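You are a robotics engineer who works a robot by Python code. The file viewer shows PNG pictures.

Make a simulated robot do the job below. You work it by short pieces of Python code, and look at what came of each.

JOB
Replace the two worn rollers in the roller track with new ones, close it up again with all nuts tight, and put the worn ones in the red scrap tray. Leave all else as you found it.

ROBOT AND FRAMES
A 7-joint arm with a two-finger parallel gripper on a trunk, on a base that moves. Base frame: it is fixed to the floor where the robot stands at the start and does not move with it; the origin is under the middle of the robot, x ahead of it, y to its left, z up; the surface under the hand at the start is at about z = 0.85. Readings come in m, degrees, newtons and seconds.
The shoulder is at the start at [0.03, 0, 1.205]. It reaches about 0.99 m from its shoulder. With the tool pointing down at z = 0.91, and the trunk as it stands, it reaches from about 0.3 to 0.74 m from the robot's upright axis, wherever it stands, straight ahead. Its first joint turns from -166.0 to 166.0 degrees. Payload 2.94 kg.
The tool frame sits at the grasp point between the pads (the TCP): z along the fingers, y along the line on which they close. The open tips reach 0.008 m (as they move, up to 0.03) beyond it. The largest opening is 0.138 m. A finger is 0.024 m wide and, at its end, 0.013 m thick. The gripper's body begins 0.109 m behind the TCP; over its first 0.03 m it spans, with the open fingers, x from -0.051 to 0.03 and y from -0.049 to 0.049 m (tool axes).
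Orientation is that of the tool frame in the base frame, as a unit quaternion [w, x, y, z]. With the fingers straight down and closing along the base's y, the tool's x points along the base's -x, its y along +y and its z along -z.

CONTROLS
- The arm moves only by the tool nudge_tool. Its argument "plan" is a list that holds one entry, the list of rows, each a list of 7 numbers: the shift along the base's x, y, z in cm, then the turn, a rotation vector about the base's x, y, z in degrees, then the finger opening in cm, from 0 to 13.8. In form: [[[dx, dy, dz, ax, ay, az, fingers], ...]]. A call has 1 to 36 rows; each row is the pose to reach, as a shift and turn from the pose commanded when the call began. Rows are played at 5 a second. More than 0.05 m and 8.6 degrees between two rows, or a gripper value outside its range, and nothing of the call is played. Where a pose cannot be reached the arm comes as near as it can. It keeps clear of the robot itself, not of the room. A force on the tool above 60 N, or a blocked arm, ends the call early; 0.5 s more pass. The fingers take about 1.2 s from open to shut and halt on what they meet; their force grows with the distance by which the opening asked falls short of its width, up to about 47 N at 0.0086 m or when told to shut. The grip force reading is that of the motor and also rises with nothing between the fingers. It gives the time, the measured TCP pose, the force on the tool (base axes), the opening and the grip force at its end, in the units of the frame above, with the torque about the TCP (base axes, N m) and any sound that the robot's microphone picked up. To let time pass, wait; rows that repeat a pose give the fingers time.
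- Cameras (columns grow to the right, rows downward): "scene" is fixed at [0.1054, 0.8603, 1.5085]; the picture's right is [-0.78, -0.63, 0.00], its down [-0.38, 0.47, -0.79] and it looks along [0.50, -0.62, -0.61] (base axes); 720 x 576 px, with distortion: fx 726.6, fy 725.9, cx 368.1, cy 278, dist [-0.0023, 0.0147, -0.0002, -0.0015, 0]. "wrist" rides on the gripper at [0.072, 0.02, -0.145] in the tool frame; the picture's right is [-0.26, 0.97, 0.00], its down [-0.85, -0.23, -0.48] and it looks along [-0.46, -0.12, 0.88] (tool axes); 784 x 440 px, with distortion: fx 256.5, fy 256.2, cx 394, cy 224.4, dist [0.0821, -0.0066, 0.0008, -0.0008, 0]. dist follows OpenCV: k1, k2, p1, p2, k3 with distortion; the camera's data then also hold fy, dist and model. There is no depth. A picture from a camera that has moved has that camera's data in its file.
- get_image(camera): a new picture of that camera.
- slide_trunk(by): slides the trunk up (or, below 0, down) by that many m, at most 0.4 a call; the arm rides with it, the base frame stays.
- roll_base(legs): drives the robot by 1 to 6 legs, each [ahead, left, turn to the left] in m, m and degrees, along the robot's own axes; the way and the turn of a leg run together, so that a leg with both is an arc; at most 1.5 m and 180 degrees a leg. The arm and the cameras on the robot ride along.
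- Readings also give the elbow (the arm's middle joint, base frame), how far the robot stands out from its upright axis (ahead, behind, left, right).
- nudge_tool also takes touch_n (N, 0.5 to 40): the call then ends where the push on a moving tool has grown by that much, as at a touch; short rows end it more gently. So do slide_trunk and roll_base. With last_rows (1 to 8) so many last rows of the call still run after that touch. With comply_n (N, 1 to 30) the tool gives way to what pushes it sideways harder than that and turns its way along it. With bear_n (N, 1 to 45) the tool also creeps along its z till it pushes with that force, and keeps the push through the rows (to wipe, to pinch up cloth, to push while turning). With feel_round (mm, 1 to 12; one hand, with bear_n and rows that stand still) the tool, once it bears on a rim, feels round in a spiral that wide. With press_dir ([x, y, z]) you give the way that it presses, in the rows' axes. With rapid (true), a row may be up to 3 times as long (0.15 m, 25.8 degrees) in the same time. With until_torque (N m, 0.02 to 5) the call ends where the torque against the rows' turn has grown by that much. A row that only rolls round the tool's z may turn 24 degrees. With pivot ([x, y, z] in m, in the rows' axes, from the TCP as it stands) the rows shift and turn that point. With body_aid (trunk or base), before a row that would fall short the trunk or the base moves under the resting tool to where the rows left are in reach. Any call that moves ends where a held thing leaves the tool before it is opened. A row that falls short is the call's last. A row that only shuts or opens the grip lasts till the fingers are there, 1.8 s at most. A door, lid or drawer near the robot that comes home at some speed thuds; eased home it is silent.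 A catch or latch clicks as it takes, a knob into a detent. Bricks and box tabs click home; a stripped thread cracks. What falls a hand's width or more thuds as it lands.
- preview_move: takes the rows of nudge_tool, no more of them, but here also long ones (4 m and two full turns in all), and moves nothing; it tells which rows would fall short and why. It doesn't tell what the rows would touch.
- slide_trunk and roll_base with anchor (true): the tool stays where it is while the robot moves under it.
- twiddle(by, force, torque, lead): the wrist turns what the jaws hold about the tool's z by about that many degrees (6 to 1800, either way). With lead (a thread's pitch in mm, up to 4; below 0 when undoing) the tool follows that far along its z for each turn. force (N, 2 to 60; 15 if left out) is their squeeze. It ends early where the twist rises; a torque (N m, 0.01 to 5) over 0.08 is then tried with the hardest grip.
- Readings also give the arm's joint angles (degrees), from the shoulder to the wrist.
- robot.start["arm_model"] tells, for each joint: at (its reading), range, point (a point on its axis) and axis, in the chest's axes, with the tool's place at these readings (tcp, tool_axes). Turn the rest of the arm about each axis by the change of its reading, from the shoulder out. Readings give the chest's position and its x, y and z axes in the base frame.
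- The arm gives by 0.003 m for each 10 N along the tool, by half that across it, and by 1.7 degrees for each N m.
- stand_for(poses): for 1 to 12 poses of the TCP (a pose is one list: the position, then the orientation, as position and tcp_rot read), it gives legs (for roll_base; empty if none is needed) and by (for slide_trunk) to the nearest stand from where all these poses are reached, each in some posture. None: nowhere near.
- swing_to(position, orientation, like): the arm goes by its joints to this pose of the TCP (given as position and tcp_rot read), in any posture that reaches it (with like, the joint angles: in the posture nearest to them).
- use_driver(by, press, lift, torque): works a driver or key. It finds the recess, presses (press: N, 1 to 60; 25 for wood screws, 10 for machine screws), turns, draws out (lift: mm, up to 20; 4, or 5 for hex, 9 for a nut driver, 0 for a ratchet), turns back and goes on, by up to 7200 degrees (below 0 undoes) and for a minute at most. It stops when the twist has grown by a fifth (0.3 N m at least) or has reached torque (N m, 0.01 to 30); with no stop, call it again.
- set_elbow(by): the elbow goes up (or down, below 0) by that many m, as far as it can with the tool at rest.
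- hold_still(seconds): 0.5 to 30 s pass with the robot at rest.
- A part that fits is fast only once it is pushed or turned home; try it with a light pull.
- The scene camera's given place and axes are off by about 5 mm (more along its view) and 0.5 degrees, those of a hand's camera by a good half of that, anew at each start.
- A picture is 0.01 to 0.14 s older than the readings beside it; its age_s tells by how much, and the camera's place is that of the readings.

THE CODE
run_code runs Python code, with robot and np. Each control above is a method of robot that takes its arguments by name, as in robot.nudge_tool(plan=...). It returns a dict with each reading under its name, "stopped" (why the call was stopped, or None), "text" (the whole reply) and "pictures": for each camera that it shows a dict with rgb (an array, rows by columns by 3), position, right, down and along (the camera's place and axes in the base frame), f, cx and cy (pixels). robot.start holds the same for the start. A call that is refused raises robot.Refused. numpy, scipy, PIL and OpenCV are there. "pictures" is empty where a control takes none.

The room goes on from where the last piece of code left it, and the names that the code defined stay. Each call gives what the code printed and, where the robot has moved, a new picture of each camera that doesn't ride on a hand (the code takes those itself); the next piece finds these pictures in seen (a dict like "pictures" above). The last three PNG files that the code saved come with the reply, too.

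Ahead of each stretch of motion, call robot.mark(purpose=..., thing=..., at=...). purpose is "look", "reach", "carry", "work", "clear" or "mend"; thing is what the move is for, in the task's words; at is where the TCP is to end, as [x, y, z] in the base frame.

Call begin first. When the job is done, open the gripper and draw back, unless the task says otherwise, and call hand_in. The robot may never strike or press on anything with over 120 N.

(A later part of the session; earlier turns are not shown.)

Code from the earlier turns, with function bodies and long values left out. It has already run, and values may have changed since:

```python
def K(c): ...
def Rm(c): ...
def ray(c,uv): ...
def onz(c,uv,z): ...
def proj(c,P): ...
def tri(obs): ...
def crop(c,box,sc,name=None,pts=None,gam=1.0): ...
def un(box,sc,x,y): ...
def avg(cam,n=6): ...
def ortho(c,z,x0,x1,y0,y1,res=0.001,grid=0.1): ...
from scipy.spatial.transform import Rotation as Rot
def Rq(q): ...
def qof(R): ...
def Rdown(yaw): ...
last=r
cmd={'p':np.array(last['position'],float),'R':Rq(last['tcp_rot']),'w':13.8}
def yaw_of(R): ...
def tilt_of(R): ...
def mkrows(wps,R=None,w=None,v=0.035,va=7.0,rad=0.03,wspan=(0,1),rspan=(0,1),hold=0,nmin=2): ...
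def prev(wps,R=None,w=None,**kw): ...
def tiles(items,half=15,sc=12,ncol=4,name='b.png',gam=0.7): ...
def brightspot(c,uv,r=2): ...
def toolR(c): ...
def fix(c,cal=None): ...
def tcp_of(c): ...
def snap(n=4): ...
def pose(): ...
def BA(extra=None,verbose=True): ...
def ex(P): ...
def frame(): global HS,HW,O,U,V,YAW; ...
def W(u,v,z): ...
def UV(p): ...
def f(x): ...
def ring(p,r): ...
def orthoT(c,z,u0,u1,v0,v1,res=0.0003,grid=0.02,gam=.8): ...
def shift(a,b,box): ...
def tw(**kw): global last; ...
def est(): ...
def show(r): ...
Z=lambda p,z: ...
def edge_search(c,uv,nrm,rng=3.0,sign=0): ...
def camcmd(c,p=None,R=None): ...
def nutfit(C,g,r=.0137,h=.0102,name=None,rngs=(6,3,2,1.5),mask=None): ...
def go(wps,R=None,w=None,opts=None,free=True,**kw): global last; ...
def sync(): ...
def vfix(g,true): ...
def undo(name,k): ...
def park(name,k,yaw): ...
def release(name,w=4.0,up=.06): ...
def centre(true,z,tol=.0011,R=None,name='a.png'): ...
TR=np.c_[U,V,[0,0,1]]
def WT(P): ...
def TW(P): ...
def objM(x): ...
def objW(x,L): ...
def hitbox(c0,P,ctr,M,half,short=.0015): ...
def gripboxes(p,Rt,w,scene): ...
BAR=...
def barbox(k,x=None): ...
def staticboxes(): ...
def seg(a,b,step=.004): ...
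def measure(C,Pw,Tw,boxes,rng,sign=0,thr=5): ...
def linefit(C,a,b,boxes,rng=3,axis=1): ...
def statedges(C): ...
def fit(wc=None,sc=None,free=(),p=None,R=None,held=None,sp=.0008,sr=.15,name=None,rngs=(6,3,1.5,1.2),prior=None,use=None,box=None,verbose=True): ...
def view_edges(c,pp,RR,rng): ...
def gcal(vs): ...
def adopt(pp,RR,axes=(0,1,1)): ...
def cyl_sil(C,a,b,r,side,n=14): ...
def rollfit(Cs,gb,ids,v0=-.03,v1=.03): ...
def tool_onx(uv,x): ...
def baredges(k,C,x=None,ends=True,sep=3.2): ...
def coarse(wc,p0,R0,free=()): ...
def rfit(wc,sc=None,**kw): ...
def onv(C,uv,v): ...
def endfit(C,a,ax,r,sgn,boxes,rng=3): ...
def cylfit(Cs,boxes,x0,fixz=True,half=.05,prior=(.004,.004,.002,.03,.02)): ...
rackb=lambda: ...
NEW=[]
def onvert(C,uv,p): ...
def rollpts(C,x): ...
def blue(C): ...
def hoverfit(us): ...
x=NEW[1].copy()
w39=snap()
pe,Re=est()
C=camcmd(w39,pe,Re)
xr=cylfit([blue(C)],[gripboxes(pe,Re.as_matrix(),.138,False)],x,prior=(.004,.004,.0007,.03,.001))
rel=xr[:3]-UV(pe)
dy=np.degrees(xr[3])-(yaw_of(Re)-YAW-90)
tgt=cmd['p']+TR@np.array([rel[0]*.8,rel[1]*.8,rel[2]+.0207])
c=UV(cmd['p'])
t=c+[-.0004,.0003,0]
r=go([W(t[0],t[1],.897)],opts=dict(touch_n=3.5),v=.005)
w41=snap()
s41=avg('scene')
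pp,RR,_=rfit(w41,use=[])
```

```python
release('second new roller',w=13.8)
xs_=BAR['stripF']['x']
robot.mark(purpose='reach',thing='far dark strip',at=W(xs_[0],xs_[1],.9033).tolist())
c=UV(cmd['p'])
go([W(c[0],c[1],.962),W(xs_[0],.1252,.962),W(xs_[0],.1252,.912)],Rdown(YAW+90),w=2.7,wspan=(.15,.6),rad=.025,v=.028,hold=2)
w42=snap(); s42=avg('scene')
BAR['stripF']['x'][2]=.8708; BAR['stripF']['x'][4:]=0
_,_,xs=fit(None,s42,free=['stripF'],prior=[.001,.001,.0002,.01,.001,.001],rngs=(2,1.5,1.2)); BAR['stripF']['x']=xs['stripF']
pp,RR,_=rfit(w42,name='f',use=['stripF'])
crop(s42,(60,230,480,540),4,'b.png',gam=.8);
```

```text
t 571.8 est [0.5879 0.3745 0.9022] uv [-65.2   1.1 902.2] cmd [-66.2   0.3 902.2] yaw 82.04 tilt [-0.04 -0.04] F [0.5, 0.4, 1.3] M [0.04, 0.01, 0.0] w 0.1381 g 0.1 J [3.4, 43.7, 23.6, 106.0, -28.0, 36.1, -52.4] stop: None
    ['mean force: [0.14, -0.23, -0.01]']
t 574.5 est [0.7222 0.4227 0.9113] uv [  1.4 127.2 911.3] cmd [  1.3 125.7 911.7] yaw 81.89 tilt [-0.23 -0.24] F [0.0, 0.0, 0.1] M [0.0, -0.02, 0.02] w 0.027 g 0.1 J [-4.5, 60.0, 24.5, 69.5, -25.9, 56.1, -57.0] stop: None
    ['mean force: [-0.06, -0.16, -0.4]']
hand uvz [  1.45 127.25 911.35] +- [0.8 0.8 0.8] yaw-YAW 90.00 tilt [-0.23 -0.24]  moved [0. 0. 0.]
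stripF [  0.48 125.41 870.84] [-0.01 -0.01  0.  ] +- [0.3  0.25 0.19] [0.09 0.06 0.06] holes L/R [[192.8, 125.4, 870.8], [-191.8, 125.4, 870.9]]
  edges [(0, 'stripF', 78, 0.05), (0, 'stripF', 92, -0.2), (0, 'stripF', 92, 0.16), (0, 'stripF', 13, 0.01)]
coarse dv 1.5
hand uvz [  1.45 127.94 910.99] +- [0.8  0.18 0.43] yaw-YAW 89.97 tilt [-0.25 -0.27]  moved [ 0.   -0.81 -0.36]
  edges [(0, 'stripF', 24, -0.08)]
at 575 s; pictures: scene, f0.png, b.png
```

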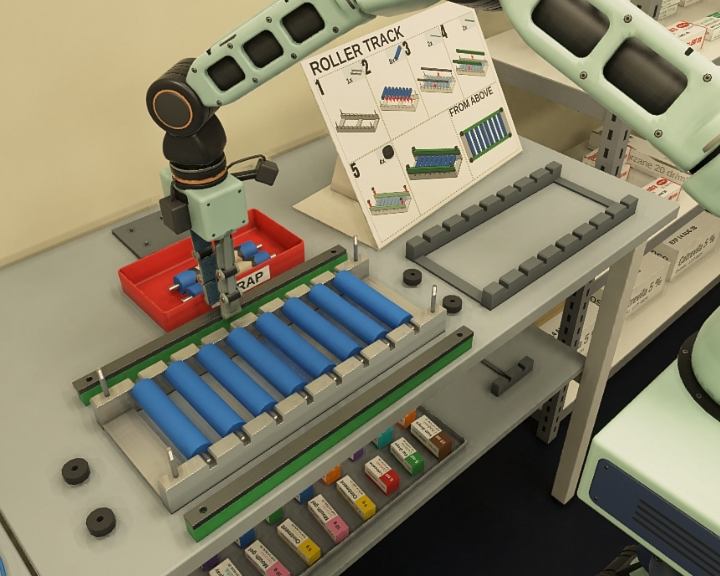

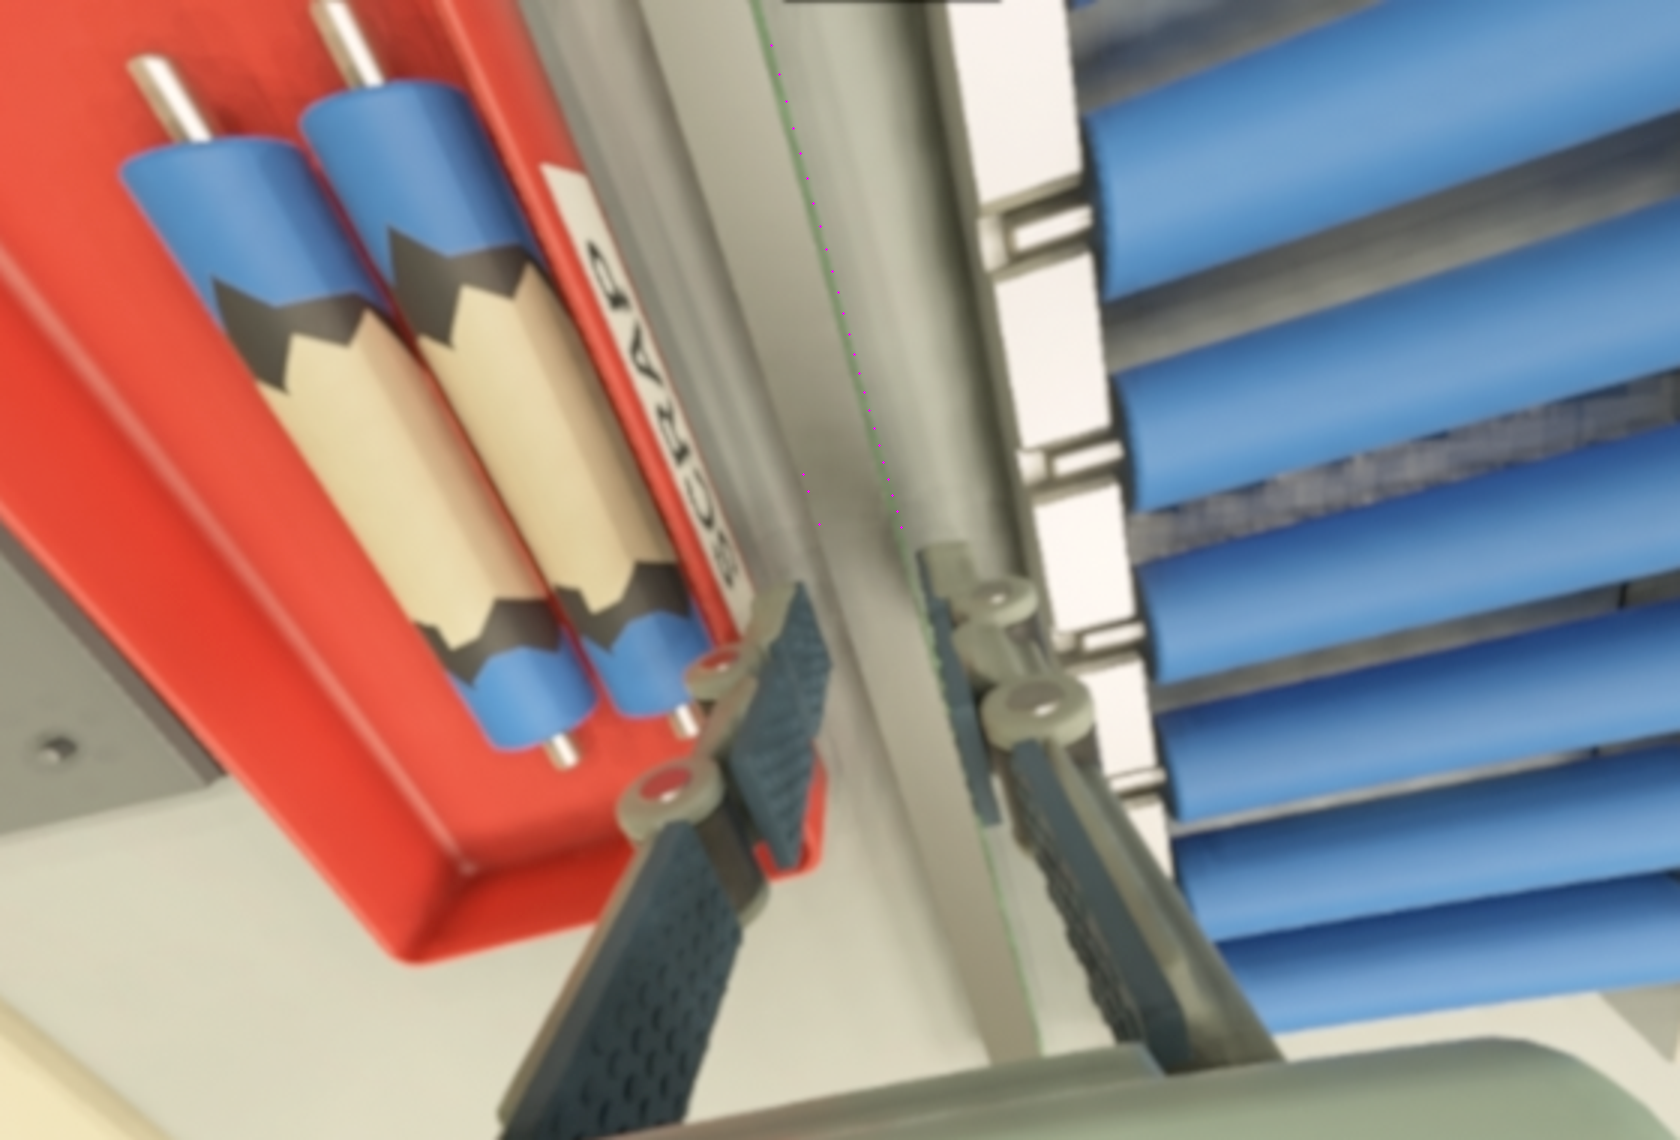

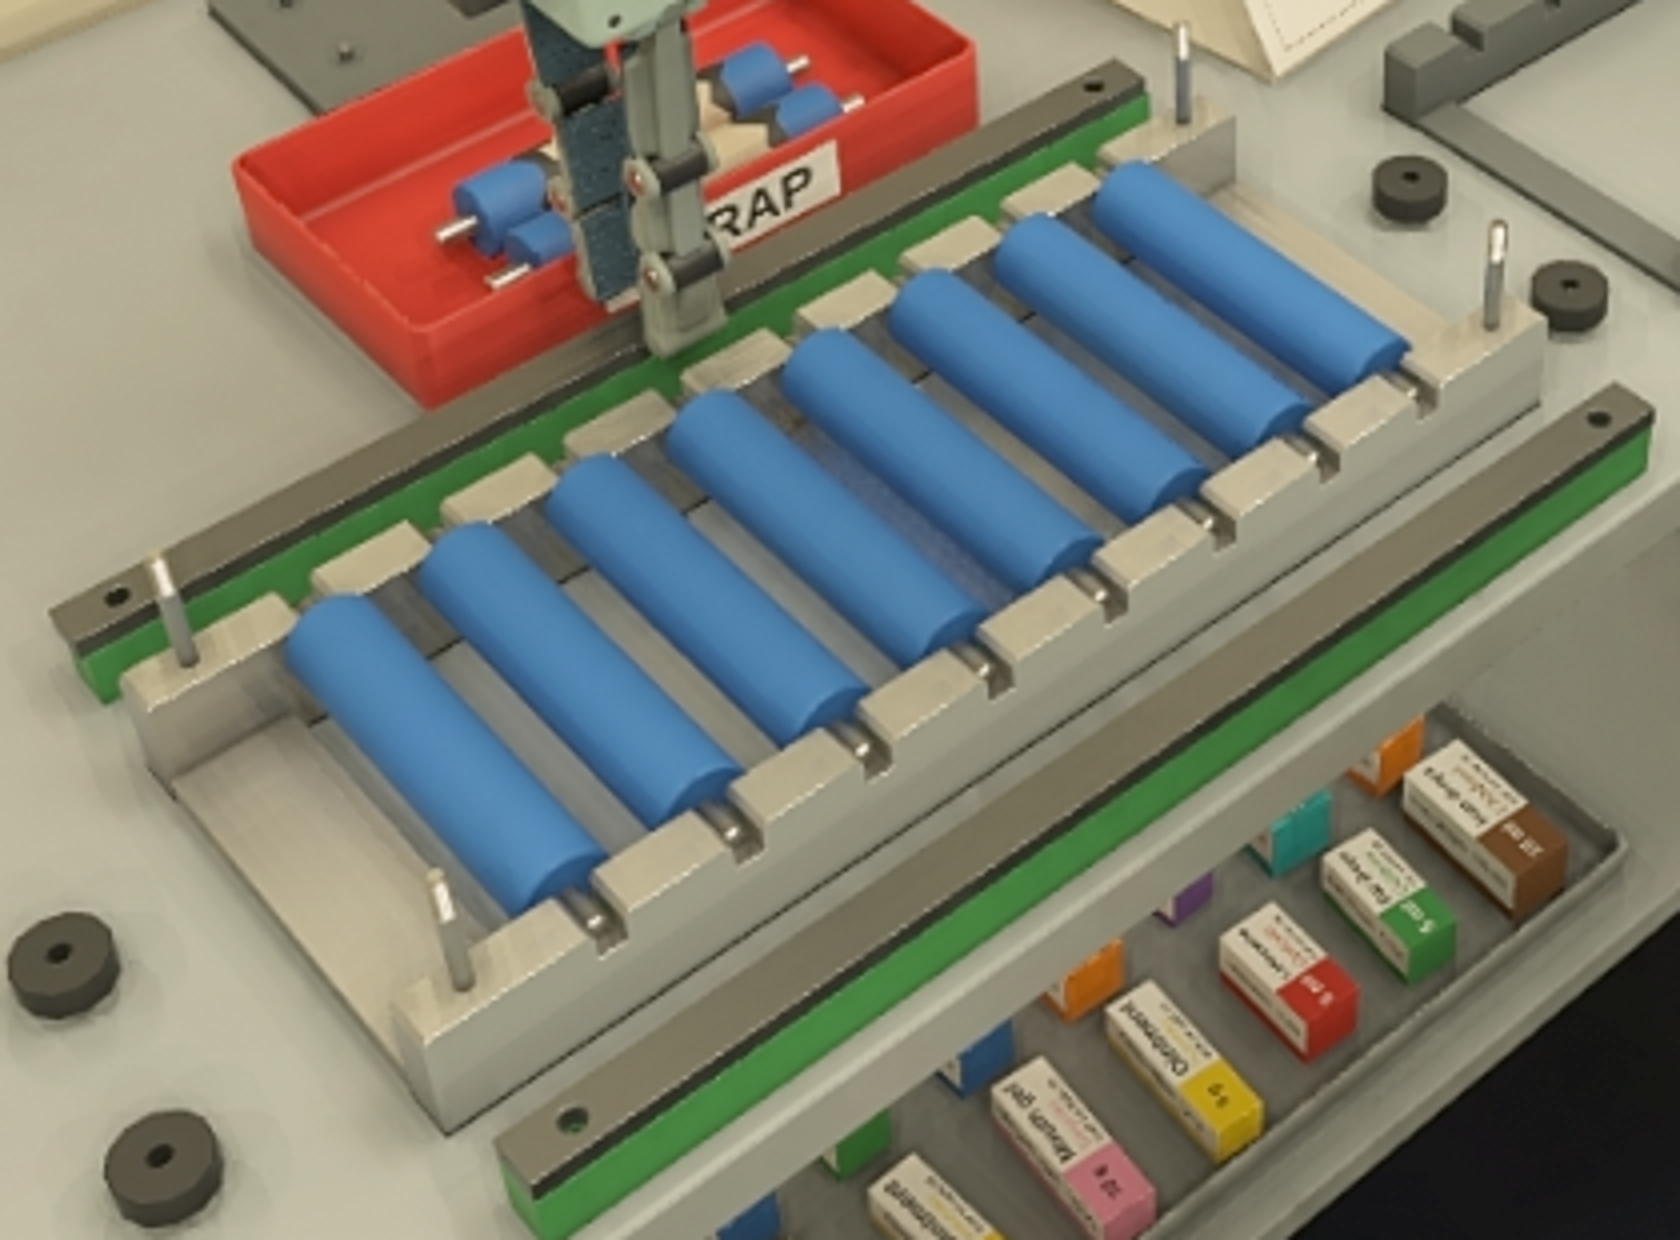

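```python
def darkspot(C,uv,r=5):
    g=C['rgb'].astype(float).mean(2); x,y=int(round(uv[0])),int(round(uv[1]))
    for it in range(3):
        yy,xx=np.mgrid[y-r:y+r+1,x-r:x+r+1]; p=g[y-r:y+r+1,x-r:x+r+1]; m=np.hypot(xx-uv[0],(yy-uv[1])*1.15)<r-.3
        bg=np.percentile(p[m],75); lo=p[m].min(); q=np.clip((bg*.85+lo*.15-p)/(bg-lo+1e-6),0,.55)*m
        uv=np.array([(q*xx).sum(),(q*yy).sum()])/q.sum(); x,y=int(round(uv[0])),int(round(uv[1]))
    return uv
def holes(k,s,x):
    C=fix(s); out=[]; T=[]
    for sg in (1,-1):
        P=objW(x,[sg*HS,0,BAR[k]['h']]); uv=darkspot(C,proj(C,P)[0],5 if sg>0 else 4); out.append(UV(onz(C,uv,P[2]))); T.append((C,uv))
    tiles(T,half=22,sc=14,ncol=2,name='holes.png'); print('holes from spots',np.round(np.array(out)*1000,1).tolist()); return np.array(out)
def hoverbar(k,side,dz,use):
    w=snap(); s=avg('scene'); pe=UV(est()[0])
    BAR[k]['x']=np.array([0,pe[1],pe[2]-dz-BAR[k]['h'],0,0,0])
    pp,RR,xs=rfit(w,s,free=[k],held=(k,dz),name='f',rngs=(4,2.5,1.5,1.2),use=use); BAR[k]['x']=xs[k]
    H=holes(k,s,xs[k]); E=np.array([[HS,side*HW],[-HS,side*HW]])-H[:,:2]
    print('to go: du %.2f dv %.2f mm, dyaw %.2f deg'%(E[:,0].mean()*1000,E[:,1].mean()*1000,-np.degrees((E[0,1]-E[1,1])/(2*HS))))
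    return pp,RR,E
holes('stripF',s42,BAR['stripF']['x'])
adopt(pp,RR,axes=(0,.7,.5))
go([W(.0008,.1254,.9031)],Rdown(YAW+90),v=.004,hold=1,free=False)
go([cmd['p']],w=0,nmin=2,hold=2,free=False)
assert 0.016<last['width']<0.019
robot.mark(purpose='carry',thing='far dark strip',at=W(0,HW,.9225).tolist())
c=UV(cmd['p'])
go([W(c[0],c[1],.98),W(0.0003,HW,.98),W(0.0003,HW,.970)],Rdown(YAW+90),rad=.012,v=.018,hold=2)
pp,RR,E=hoverbar('stripF',1,.0256,['railF'])
```

```text
holes from spots [[193.0, 125.2, 878.0], [-191.5, 125.1, 878.1]]
t 575.6 est [0.7201 0.4226 0.9035] uv [  1.1 125.3 903.5] cmd [  0.8 125.4 903.1] yaw 81.84 tilt [-0.25 -0.28] F [0.2, 0.5, 0.8] M [-0.01, -0.02, 0.01] w 0.027 g 0.1 J [-4.5, 60.4, 24.2, 70.2, -26.1, 55.0, -56.7] stop: None
t 577.2 est [0.7197 0.4228 0.9031] uv [  1.2 124.8 903.1] cmd [  0.8 125.4 903.1] yaw 81.95 tilt [0.11 0.01] F [0.0, -0.6, 0.0] M [0.0, 0.02, 0.02] w 0.0182 g 46.7 J [-4.3, 60.1, 24.3, 70.7, -26.1, 54.4, -56.7] stop: None
    ['mean force: [-0.08, -0.03, 0.05]']
t 579.7 est [0.6704 0.4287 0.9701] uv [  0.1  75.1 970.1] cmd [  0.3  75.8 970. ] yaw 81.92 tilt [-0.   -0.04] F [0.1, 1.2, -0.7] M [-0.05, 0.0, -0.01] w 0.0182 g 46.8 J [-2.3, 47.3, 26.2, 84.2, -23.6, 54.0, -54.4] stop: None
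    ['mean force: [0.12, 0.18, -1.82]']
coarse dv 0.6
hand uvz [  0.07  75.96 969.31] +- [0.8  0.28 0.2 ] yaw-YAW 89.94 tilt [-0.29  0.15]  moved [ 0.    0.22 -0.84]
stripF [ -0.99  75.96 937.53] [ 0.15 -0.14  0.01] +- [0.49 0.26 0.28] [0.11 0.12 0.37] holes L/R [[191.3, 76.5, 937.0], [-193.3, 75.4, 938.0]]
  edges [(0, 'railF', 39, -0.09), (0, 'railF', 35, 0.05), (0, 'railF', 38, 0.27), (0, 'stripF', 23, -0.09), (0, 'stripF', 24, 0.11), (0, None, 10, 0.84), (1, 'stripF', 87, 0.15), (1, 'stripF', 90, -0.06), (1, 'stripF', 91, 0.07), (1, 'stripF', 13, 0.02)]
holes from spots [[191.7, 76.6, 944.2], [-193.0, 75.7, 945.2]]
to go: du 0.65 dv -0.28 mm, dyaw 0.12 deg
at 580 s; pictures: scene, f0.png, f1.png, holes.png
```

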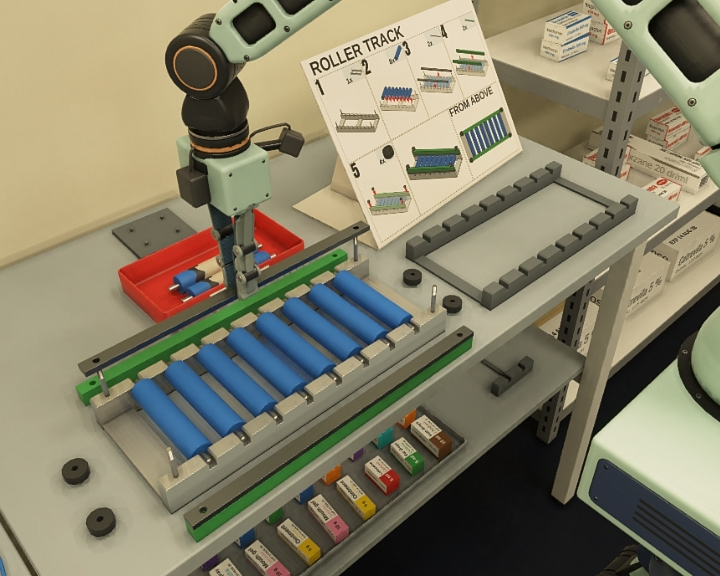

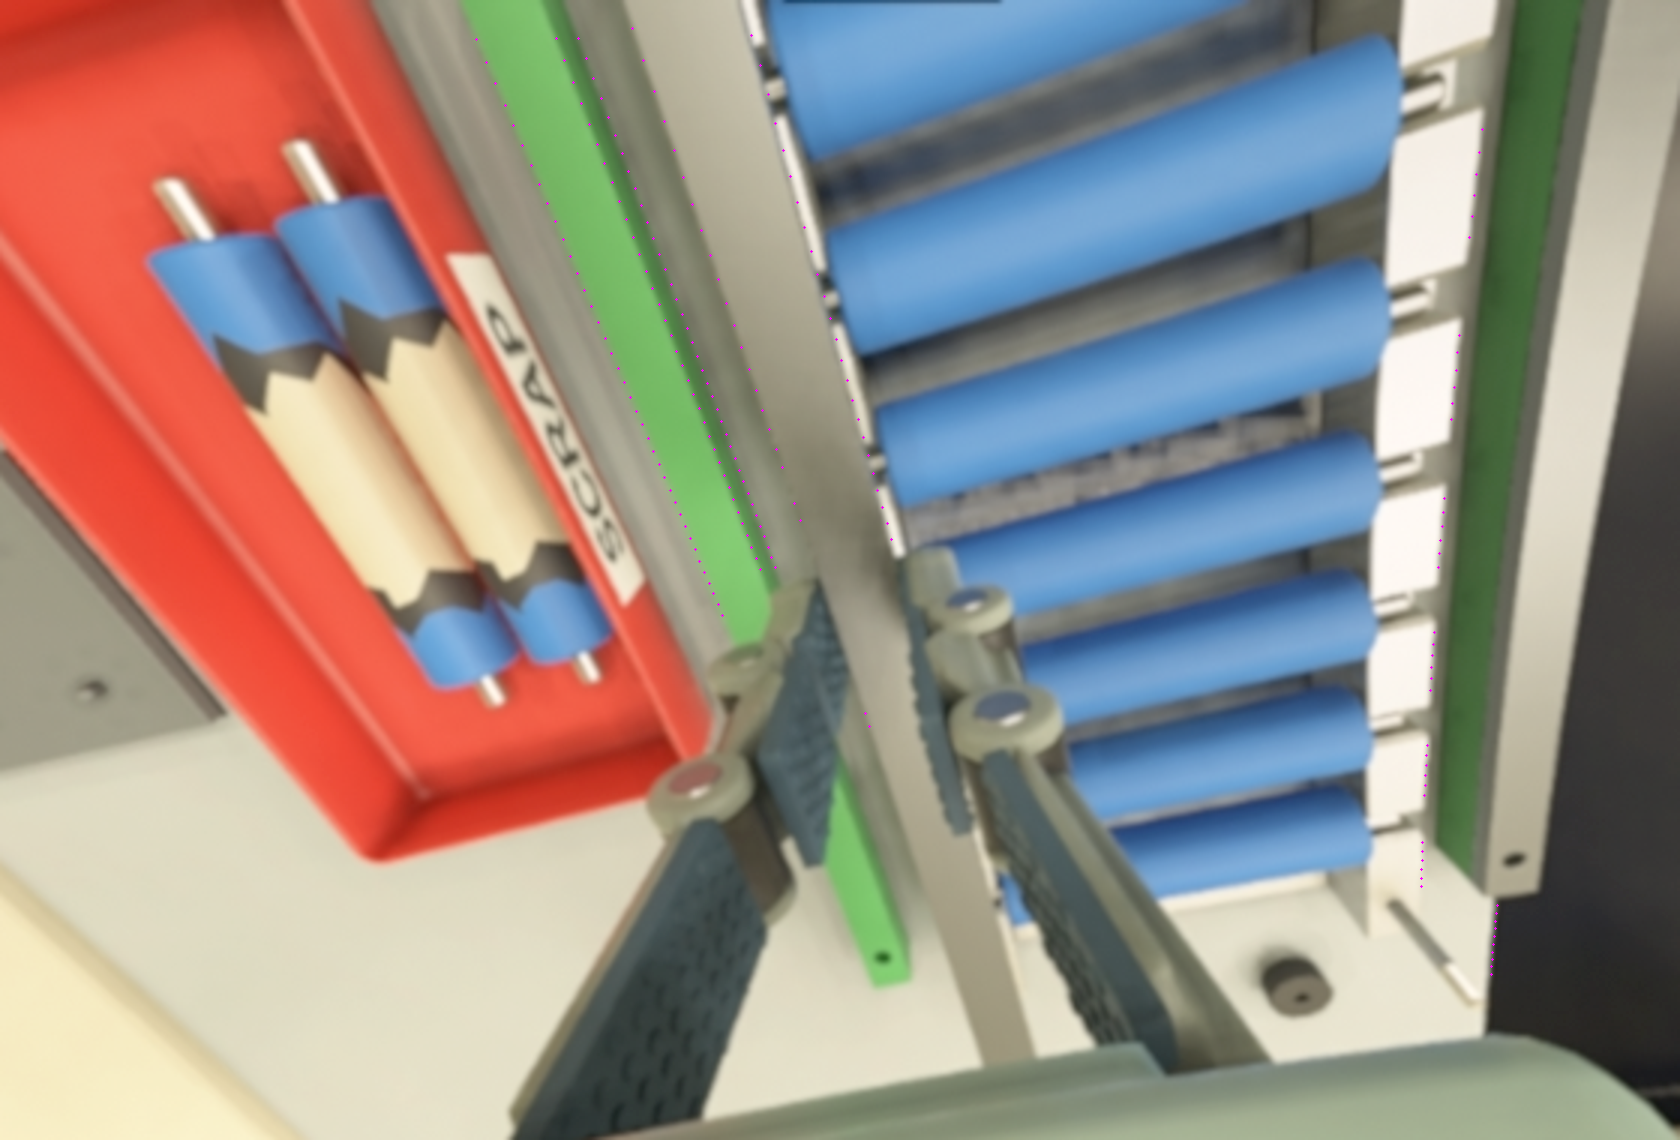

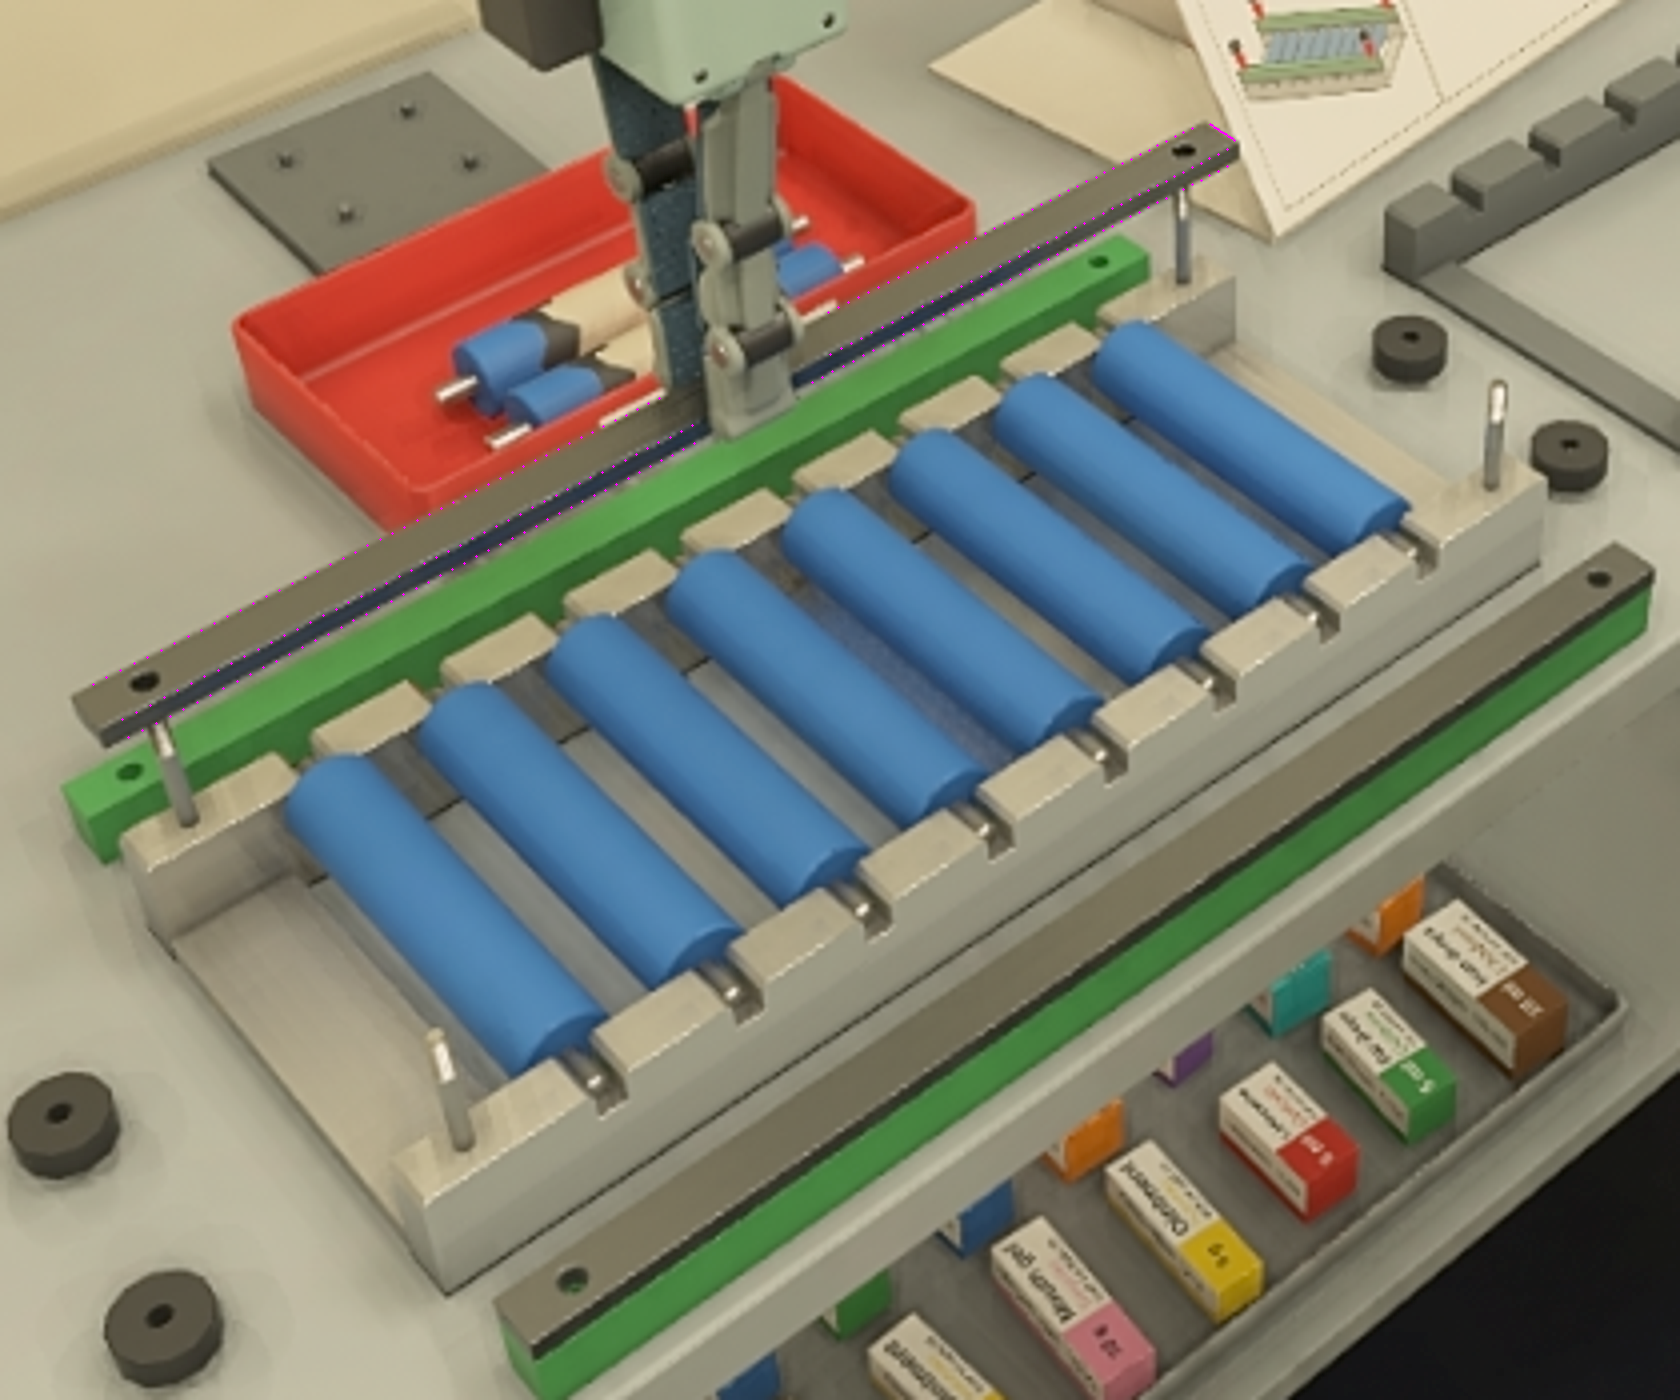

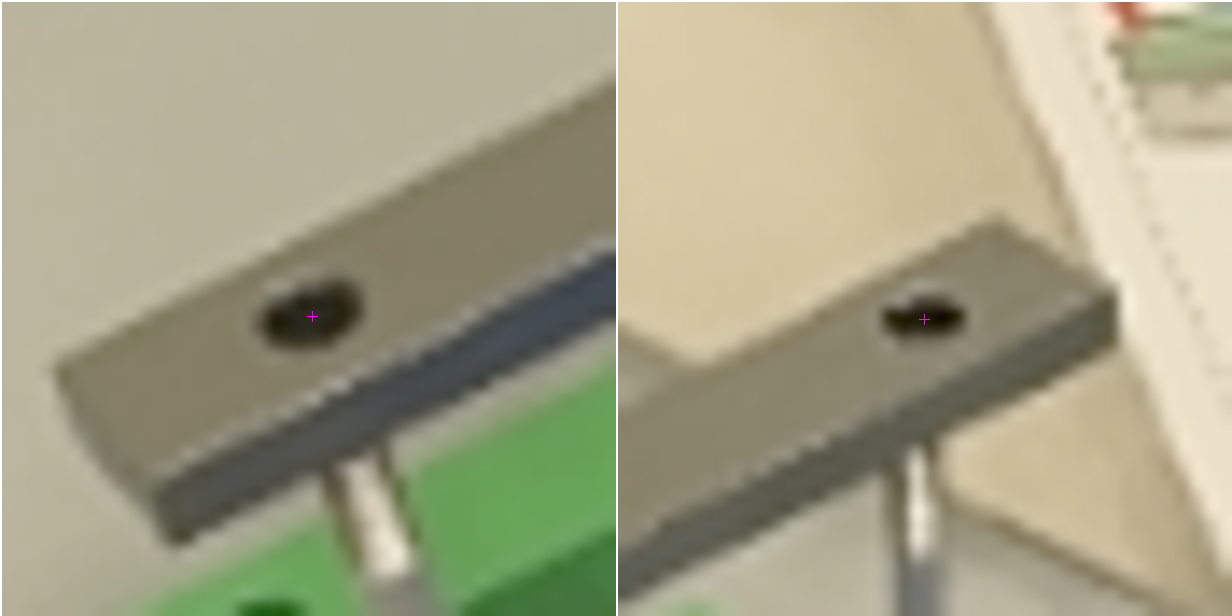

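```python
c=UV(cmd['p']); t=c+[.0005,0,0]
r=go([W(t[0],t[1],.956)],opts=dict(touch_n=2),v=.002,free=False)
if not r['stopped']:
    r=go([W(t[0],t[1],.918)],opts=dict(touch_n=3),v=.005,free=False)
pp,RR,E=hoverbar('stripF',1,.0256,['railF'])
```

```text
t 581.4 est [0.6702 0.4301 0.9648] uv [  1.5  74.7 964.8] cmd [  0.5  75.8 964.8] yaw 81.94 tilt [ 0.03 -0.01] F [0.5, 0.0, -2.0] M [0.0, 0.02, 0.0] w 0.0182 g 46.5 J [-2.6, 47.9, 25.9, 84.1, -23.9, 53.4, -54.2] stop: stopped in row 6: the force on the tool changed by as much as was asked; the commanded pose now lies on the row's line, as far along as the tool got
    ["stopped in row 6: the force on the tool changed by as much as was asked; the commanded pose now lies on the row's line, as far along as the tool got"]
coarse dv 1.8
hand uvz [  1.48  76.11 963.33] +- [0.8  0.28 0.2 ] yaw-YAW 89.92 tilt [-0.27  0.16]  moved [ 0.   -0.44 -1.48]
stripF [  0.55  76.11 931.56] [ 0.17 -0.14  0.12] +- [0.48 0.26 0.27] [0.11 0.12 0.37] holes L/R [[192.9, 76.7, 931.1], [-191.8, 75.5, 932.0]]
  edges [(0, 'railF', 39, -0.09), (0, 'railF', 35, 0.06), (0, 'railF', 38, 0.35), (0, 'stripF', 22, -0.14), (0, 'stripF', 22, 0.13), (1, 'stripF', 85, 0.13), (1, 'stripF', 90, -0.05), (1, 'stripF', 91, 0.08), (1, 'stripF', 13, 0.0)]
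holes from spots [[193.1, 76.7, 938.3], [-191.5, 75.9, 939.2]]
to go: du -0.80 dv -0.43 mm, dyaw 0.12 deg
at 581 s; pictures: scene, f0.png, f1.png, holes.png
```

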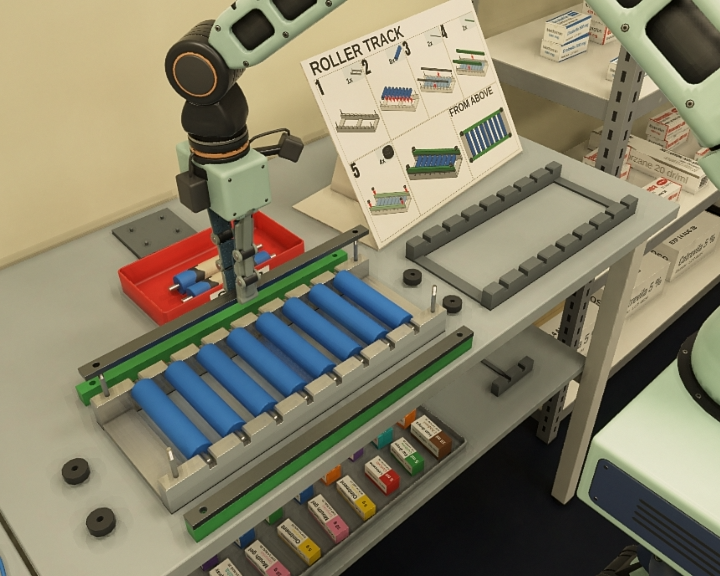

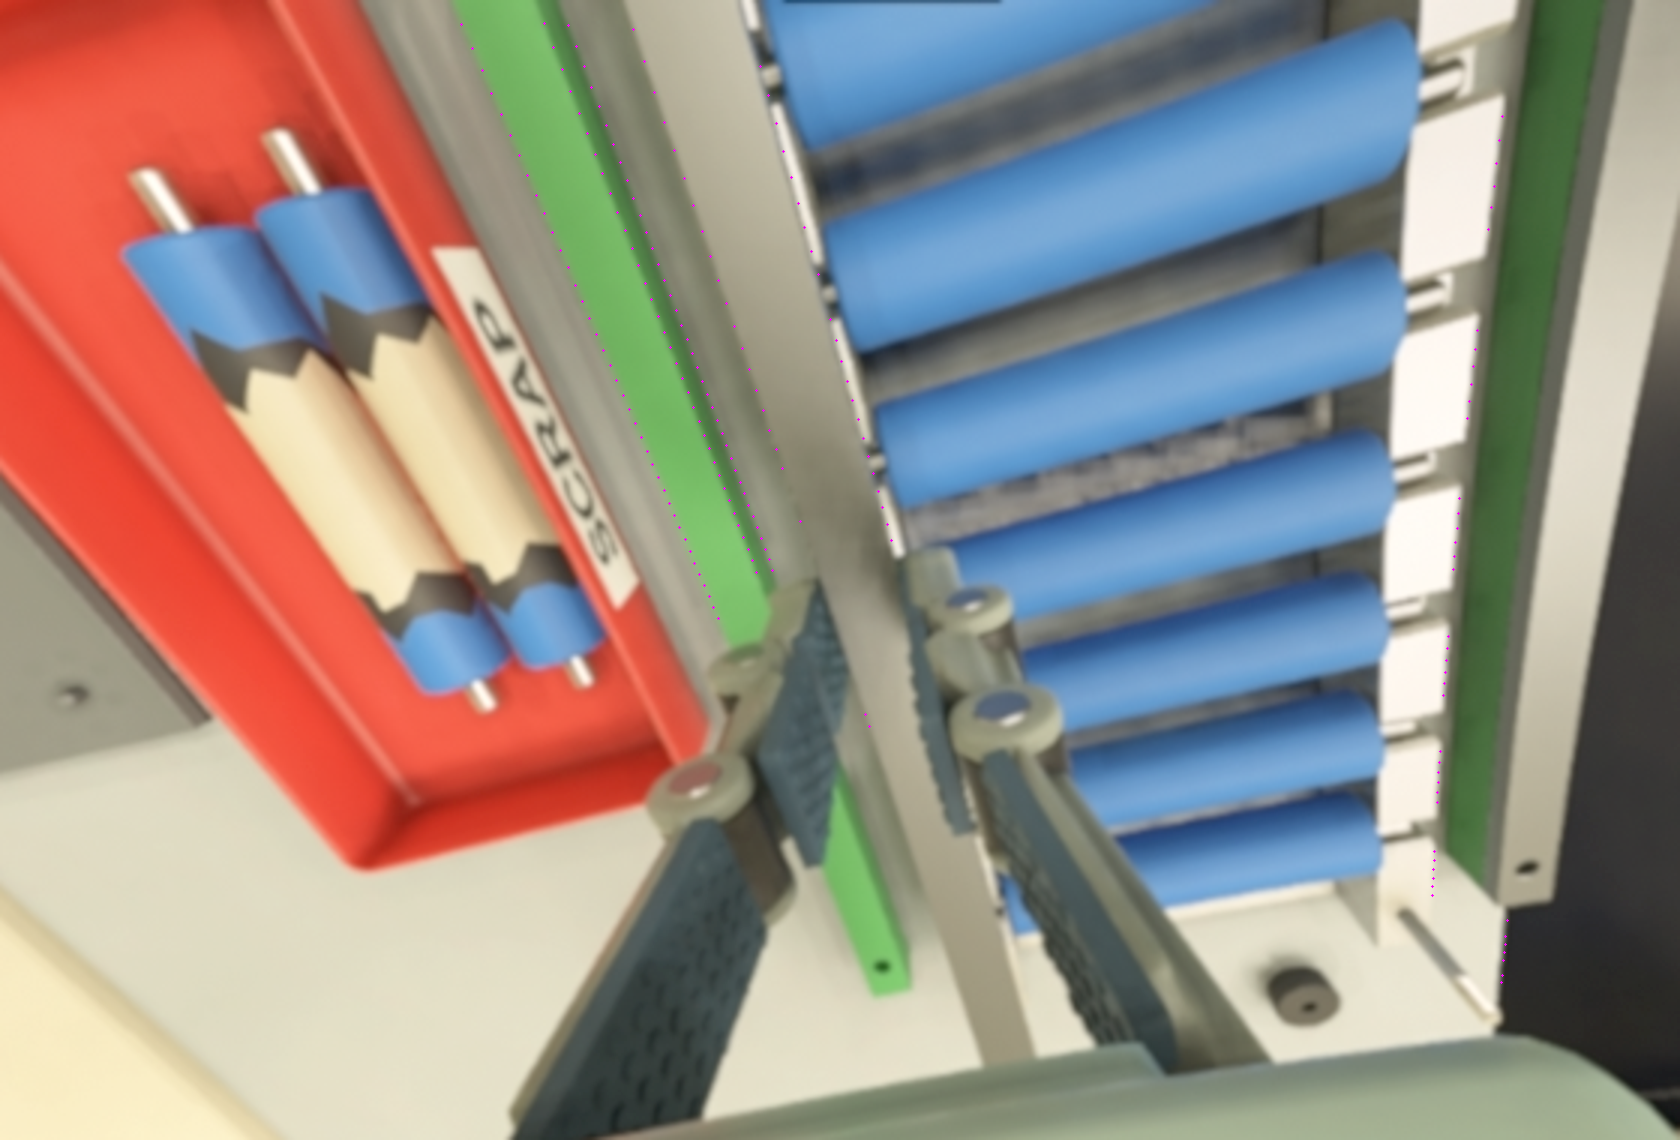

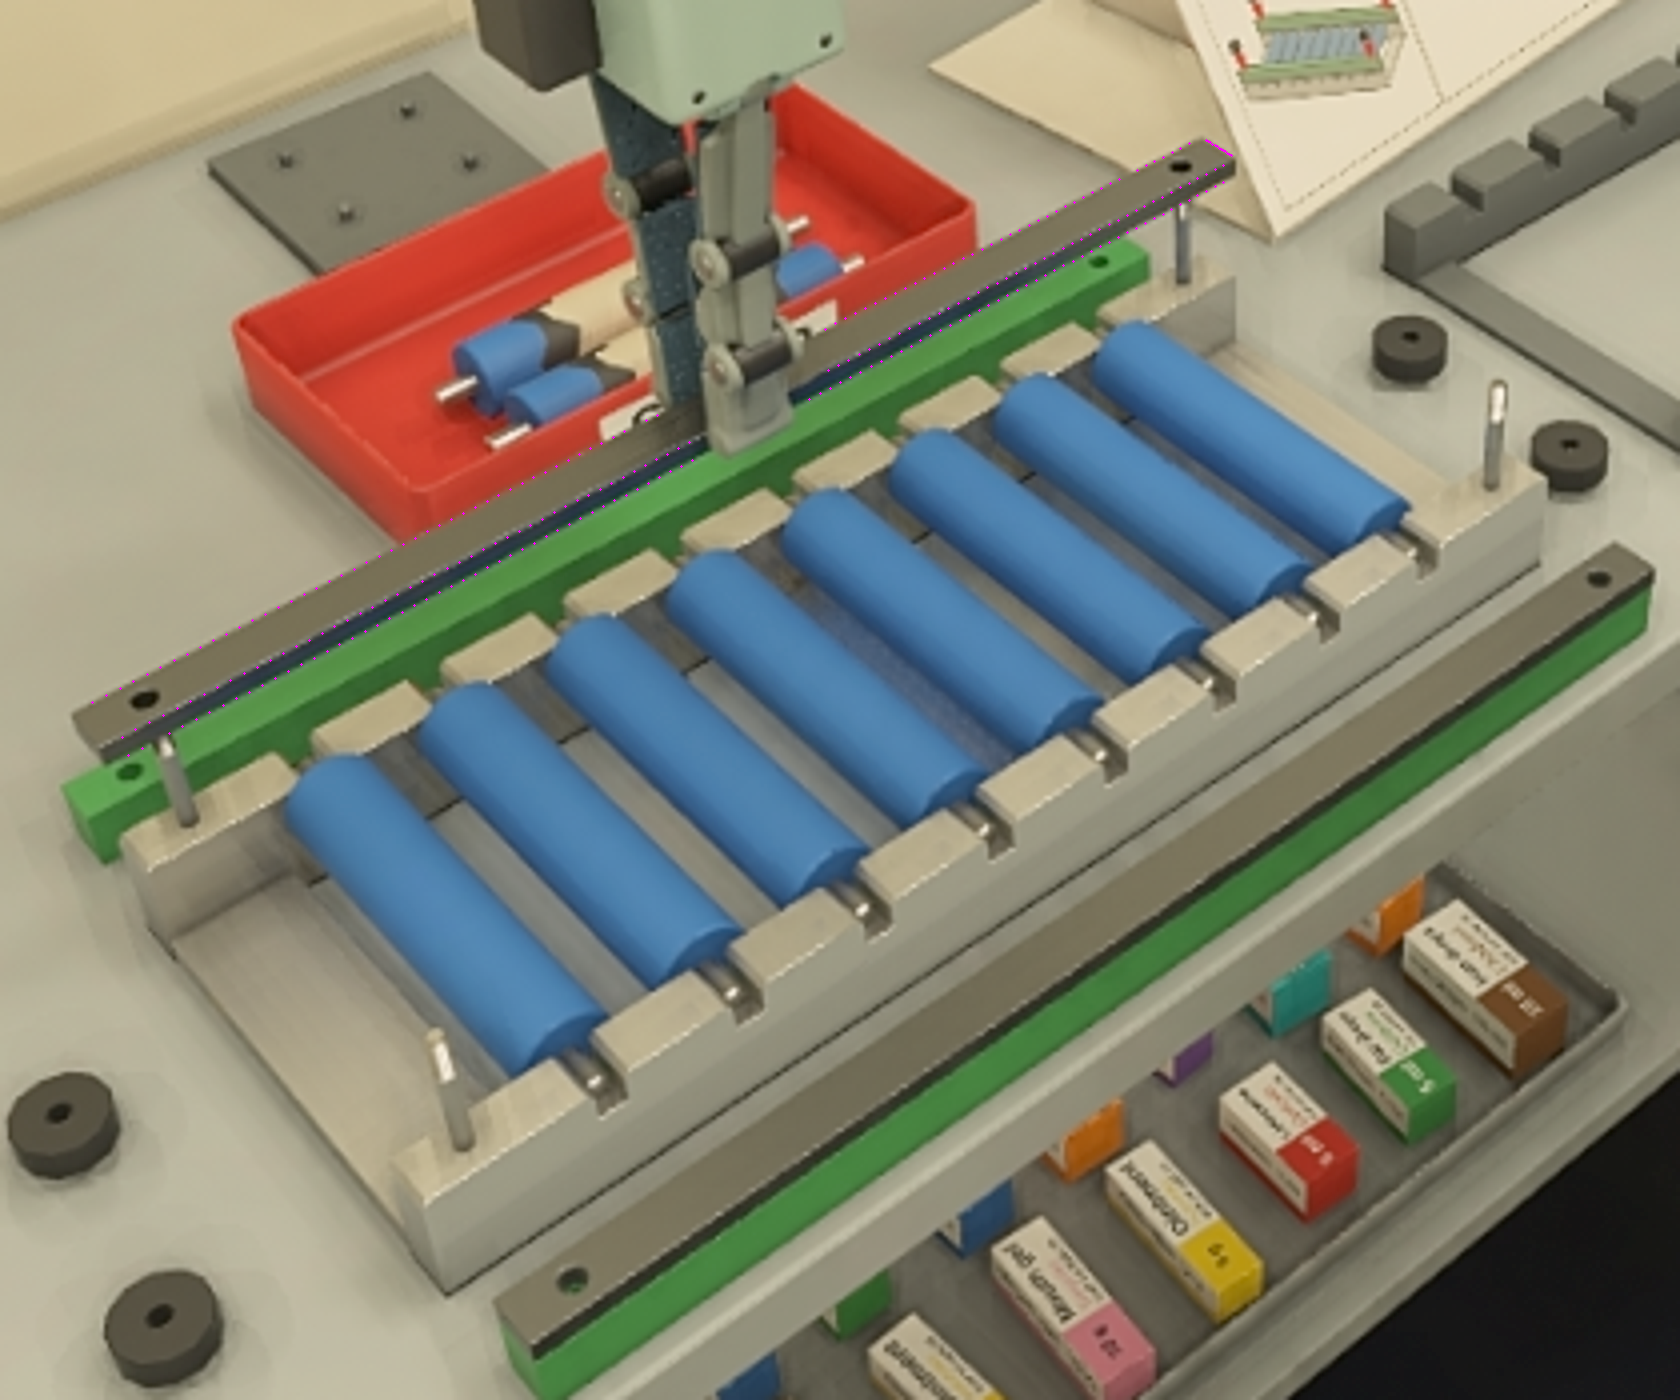

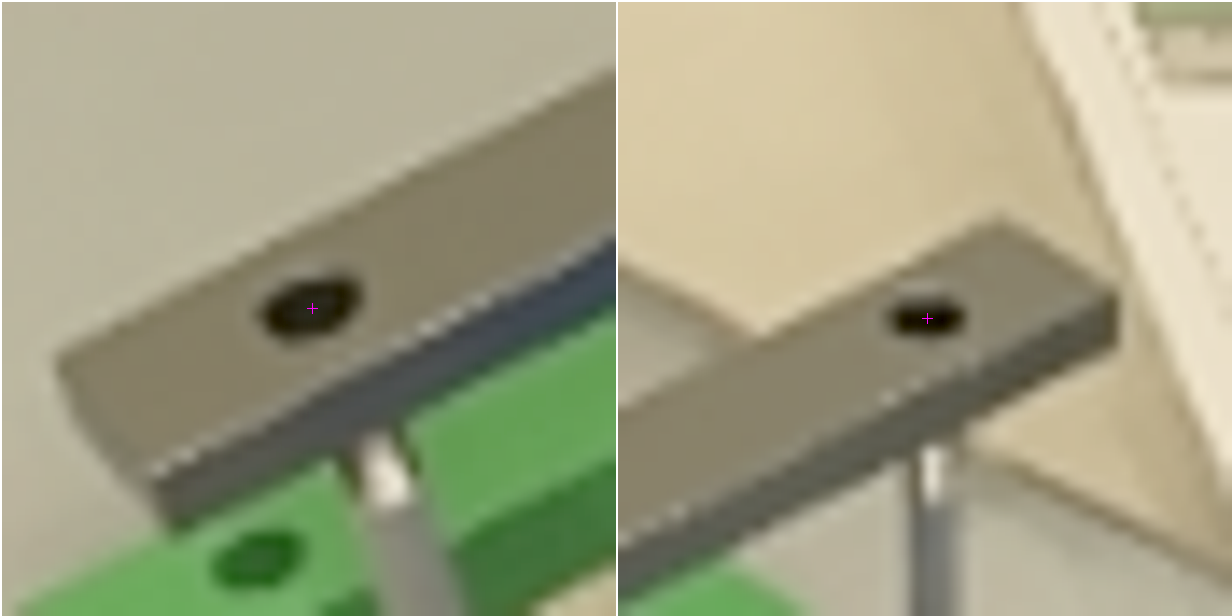

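```python
c=UV(cmd['p']); t=c+[-.0007,-.0003,0]
r=go([W(t[0],t[1],c[2]-.0008),W(t[0],t[1],c[2]-.008)],opts=dict(touch_n=4),v=.0015,rad=.0003,free=False)
if not r['stopped']:
    r=go([W(t[0],t[1],.918)],opts=dict(touch_n=4),v=.005,free=False)
pp,RR,E=hoverbar('stripF',1,.0256,['railF'])
```

```text
t 583.2 est [0.6711 0.429  0.9572] uv [  0.5  75.8 957.2] cmd [ -0.2  75.5 956.8] yaw 81.97 tilt [ 0.23 -0.05] F [2.7, -0.8, -0.9] M [-0.01, -0.06, 0.0] w 0.0182 g 46.7 J [-2.7, 48.3, 25.6, 84.7, -24.2, 52.3, -54.0] stop: None
t 584.6 est [0.6713 0.4292 0.9513] uv [  0.7  76.  951.3] cmd [ -0.2  75.5 951.3] yaw 81.93 tilt [ 0.1  -0.01] F [0.7, -0.5, -1.4] M [0.0, -0.01, 0.01] w 0.0182 g 46.8 J [-2.9, 49.0, 25.4, 84.4, -24.3, 52.0, -53.9] stop: stopped in row 5: the force on the tool changed by as much as was asked; the commanded pose now lies on the row's line, as far along as the tool got
    ["stopped in row 5: the force on the tool changed by as much as was asked; the commanded pose now lies on the row's line, as far along as the tool got"]
coarse dv -0.0
hand uvz [  0.69  75.6  950.19] +- [0.8  0.27 0.2 ] yaw-YAW 89.93 tilt [-0.11  0.12]  moved [ 0.   -0.39 -1.12]
stripF [  0.06  75.83 918.49] [ 0.16 -0.15  0.19] +- [0.49 0.25 0.28] [0.12 0.13 0.37] holes L/R [[192.4, 76.4, 918.0], [-192.3, 75.3, 919.0]]
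  edges [(0, 'railF', 36, -0.09), (0, 'railF', 33, 0.04), (0, 'railF', 35, 0.45), (0, 'stripF', 26, -0.47), (0, 'stripF', 20, 0.23), (1, 'stripF', 87, 0.13), (1, 'stripF', 90, -0.08), (1, 'stripF', 86, 0.25), (1, 'stripF', 13, -0.04)]
holes from spots [[194.7, 74.2, 925.2], [-191.5, 72.4, 926.2]]
to go: du -1.61 dv 2.57 mm, dyaw 0.28 deg
at 585 s; pictures: scene, f0.png, f1.png, holes.png
```

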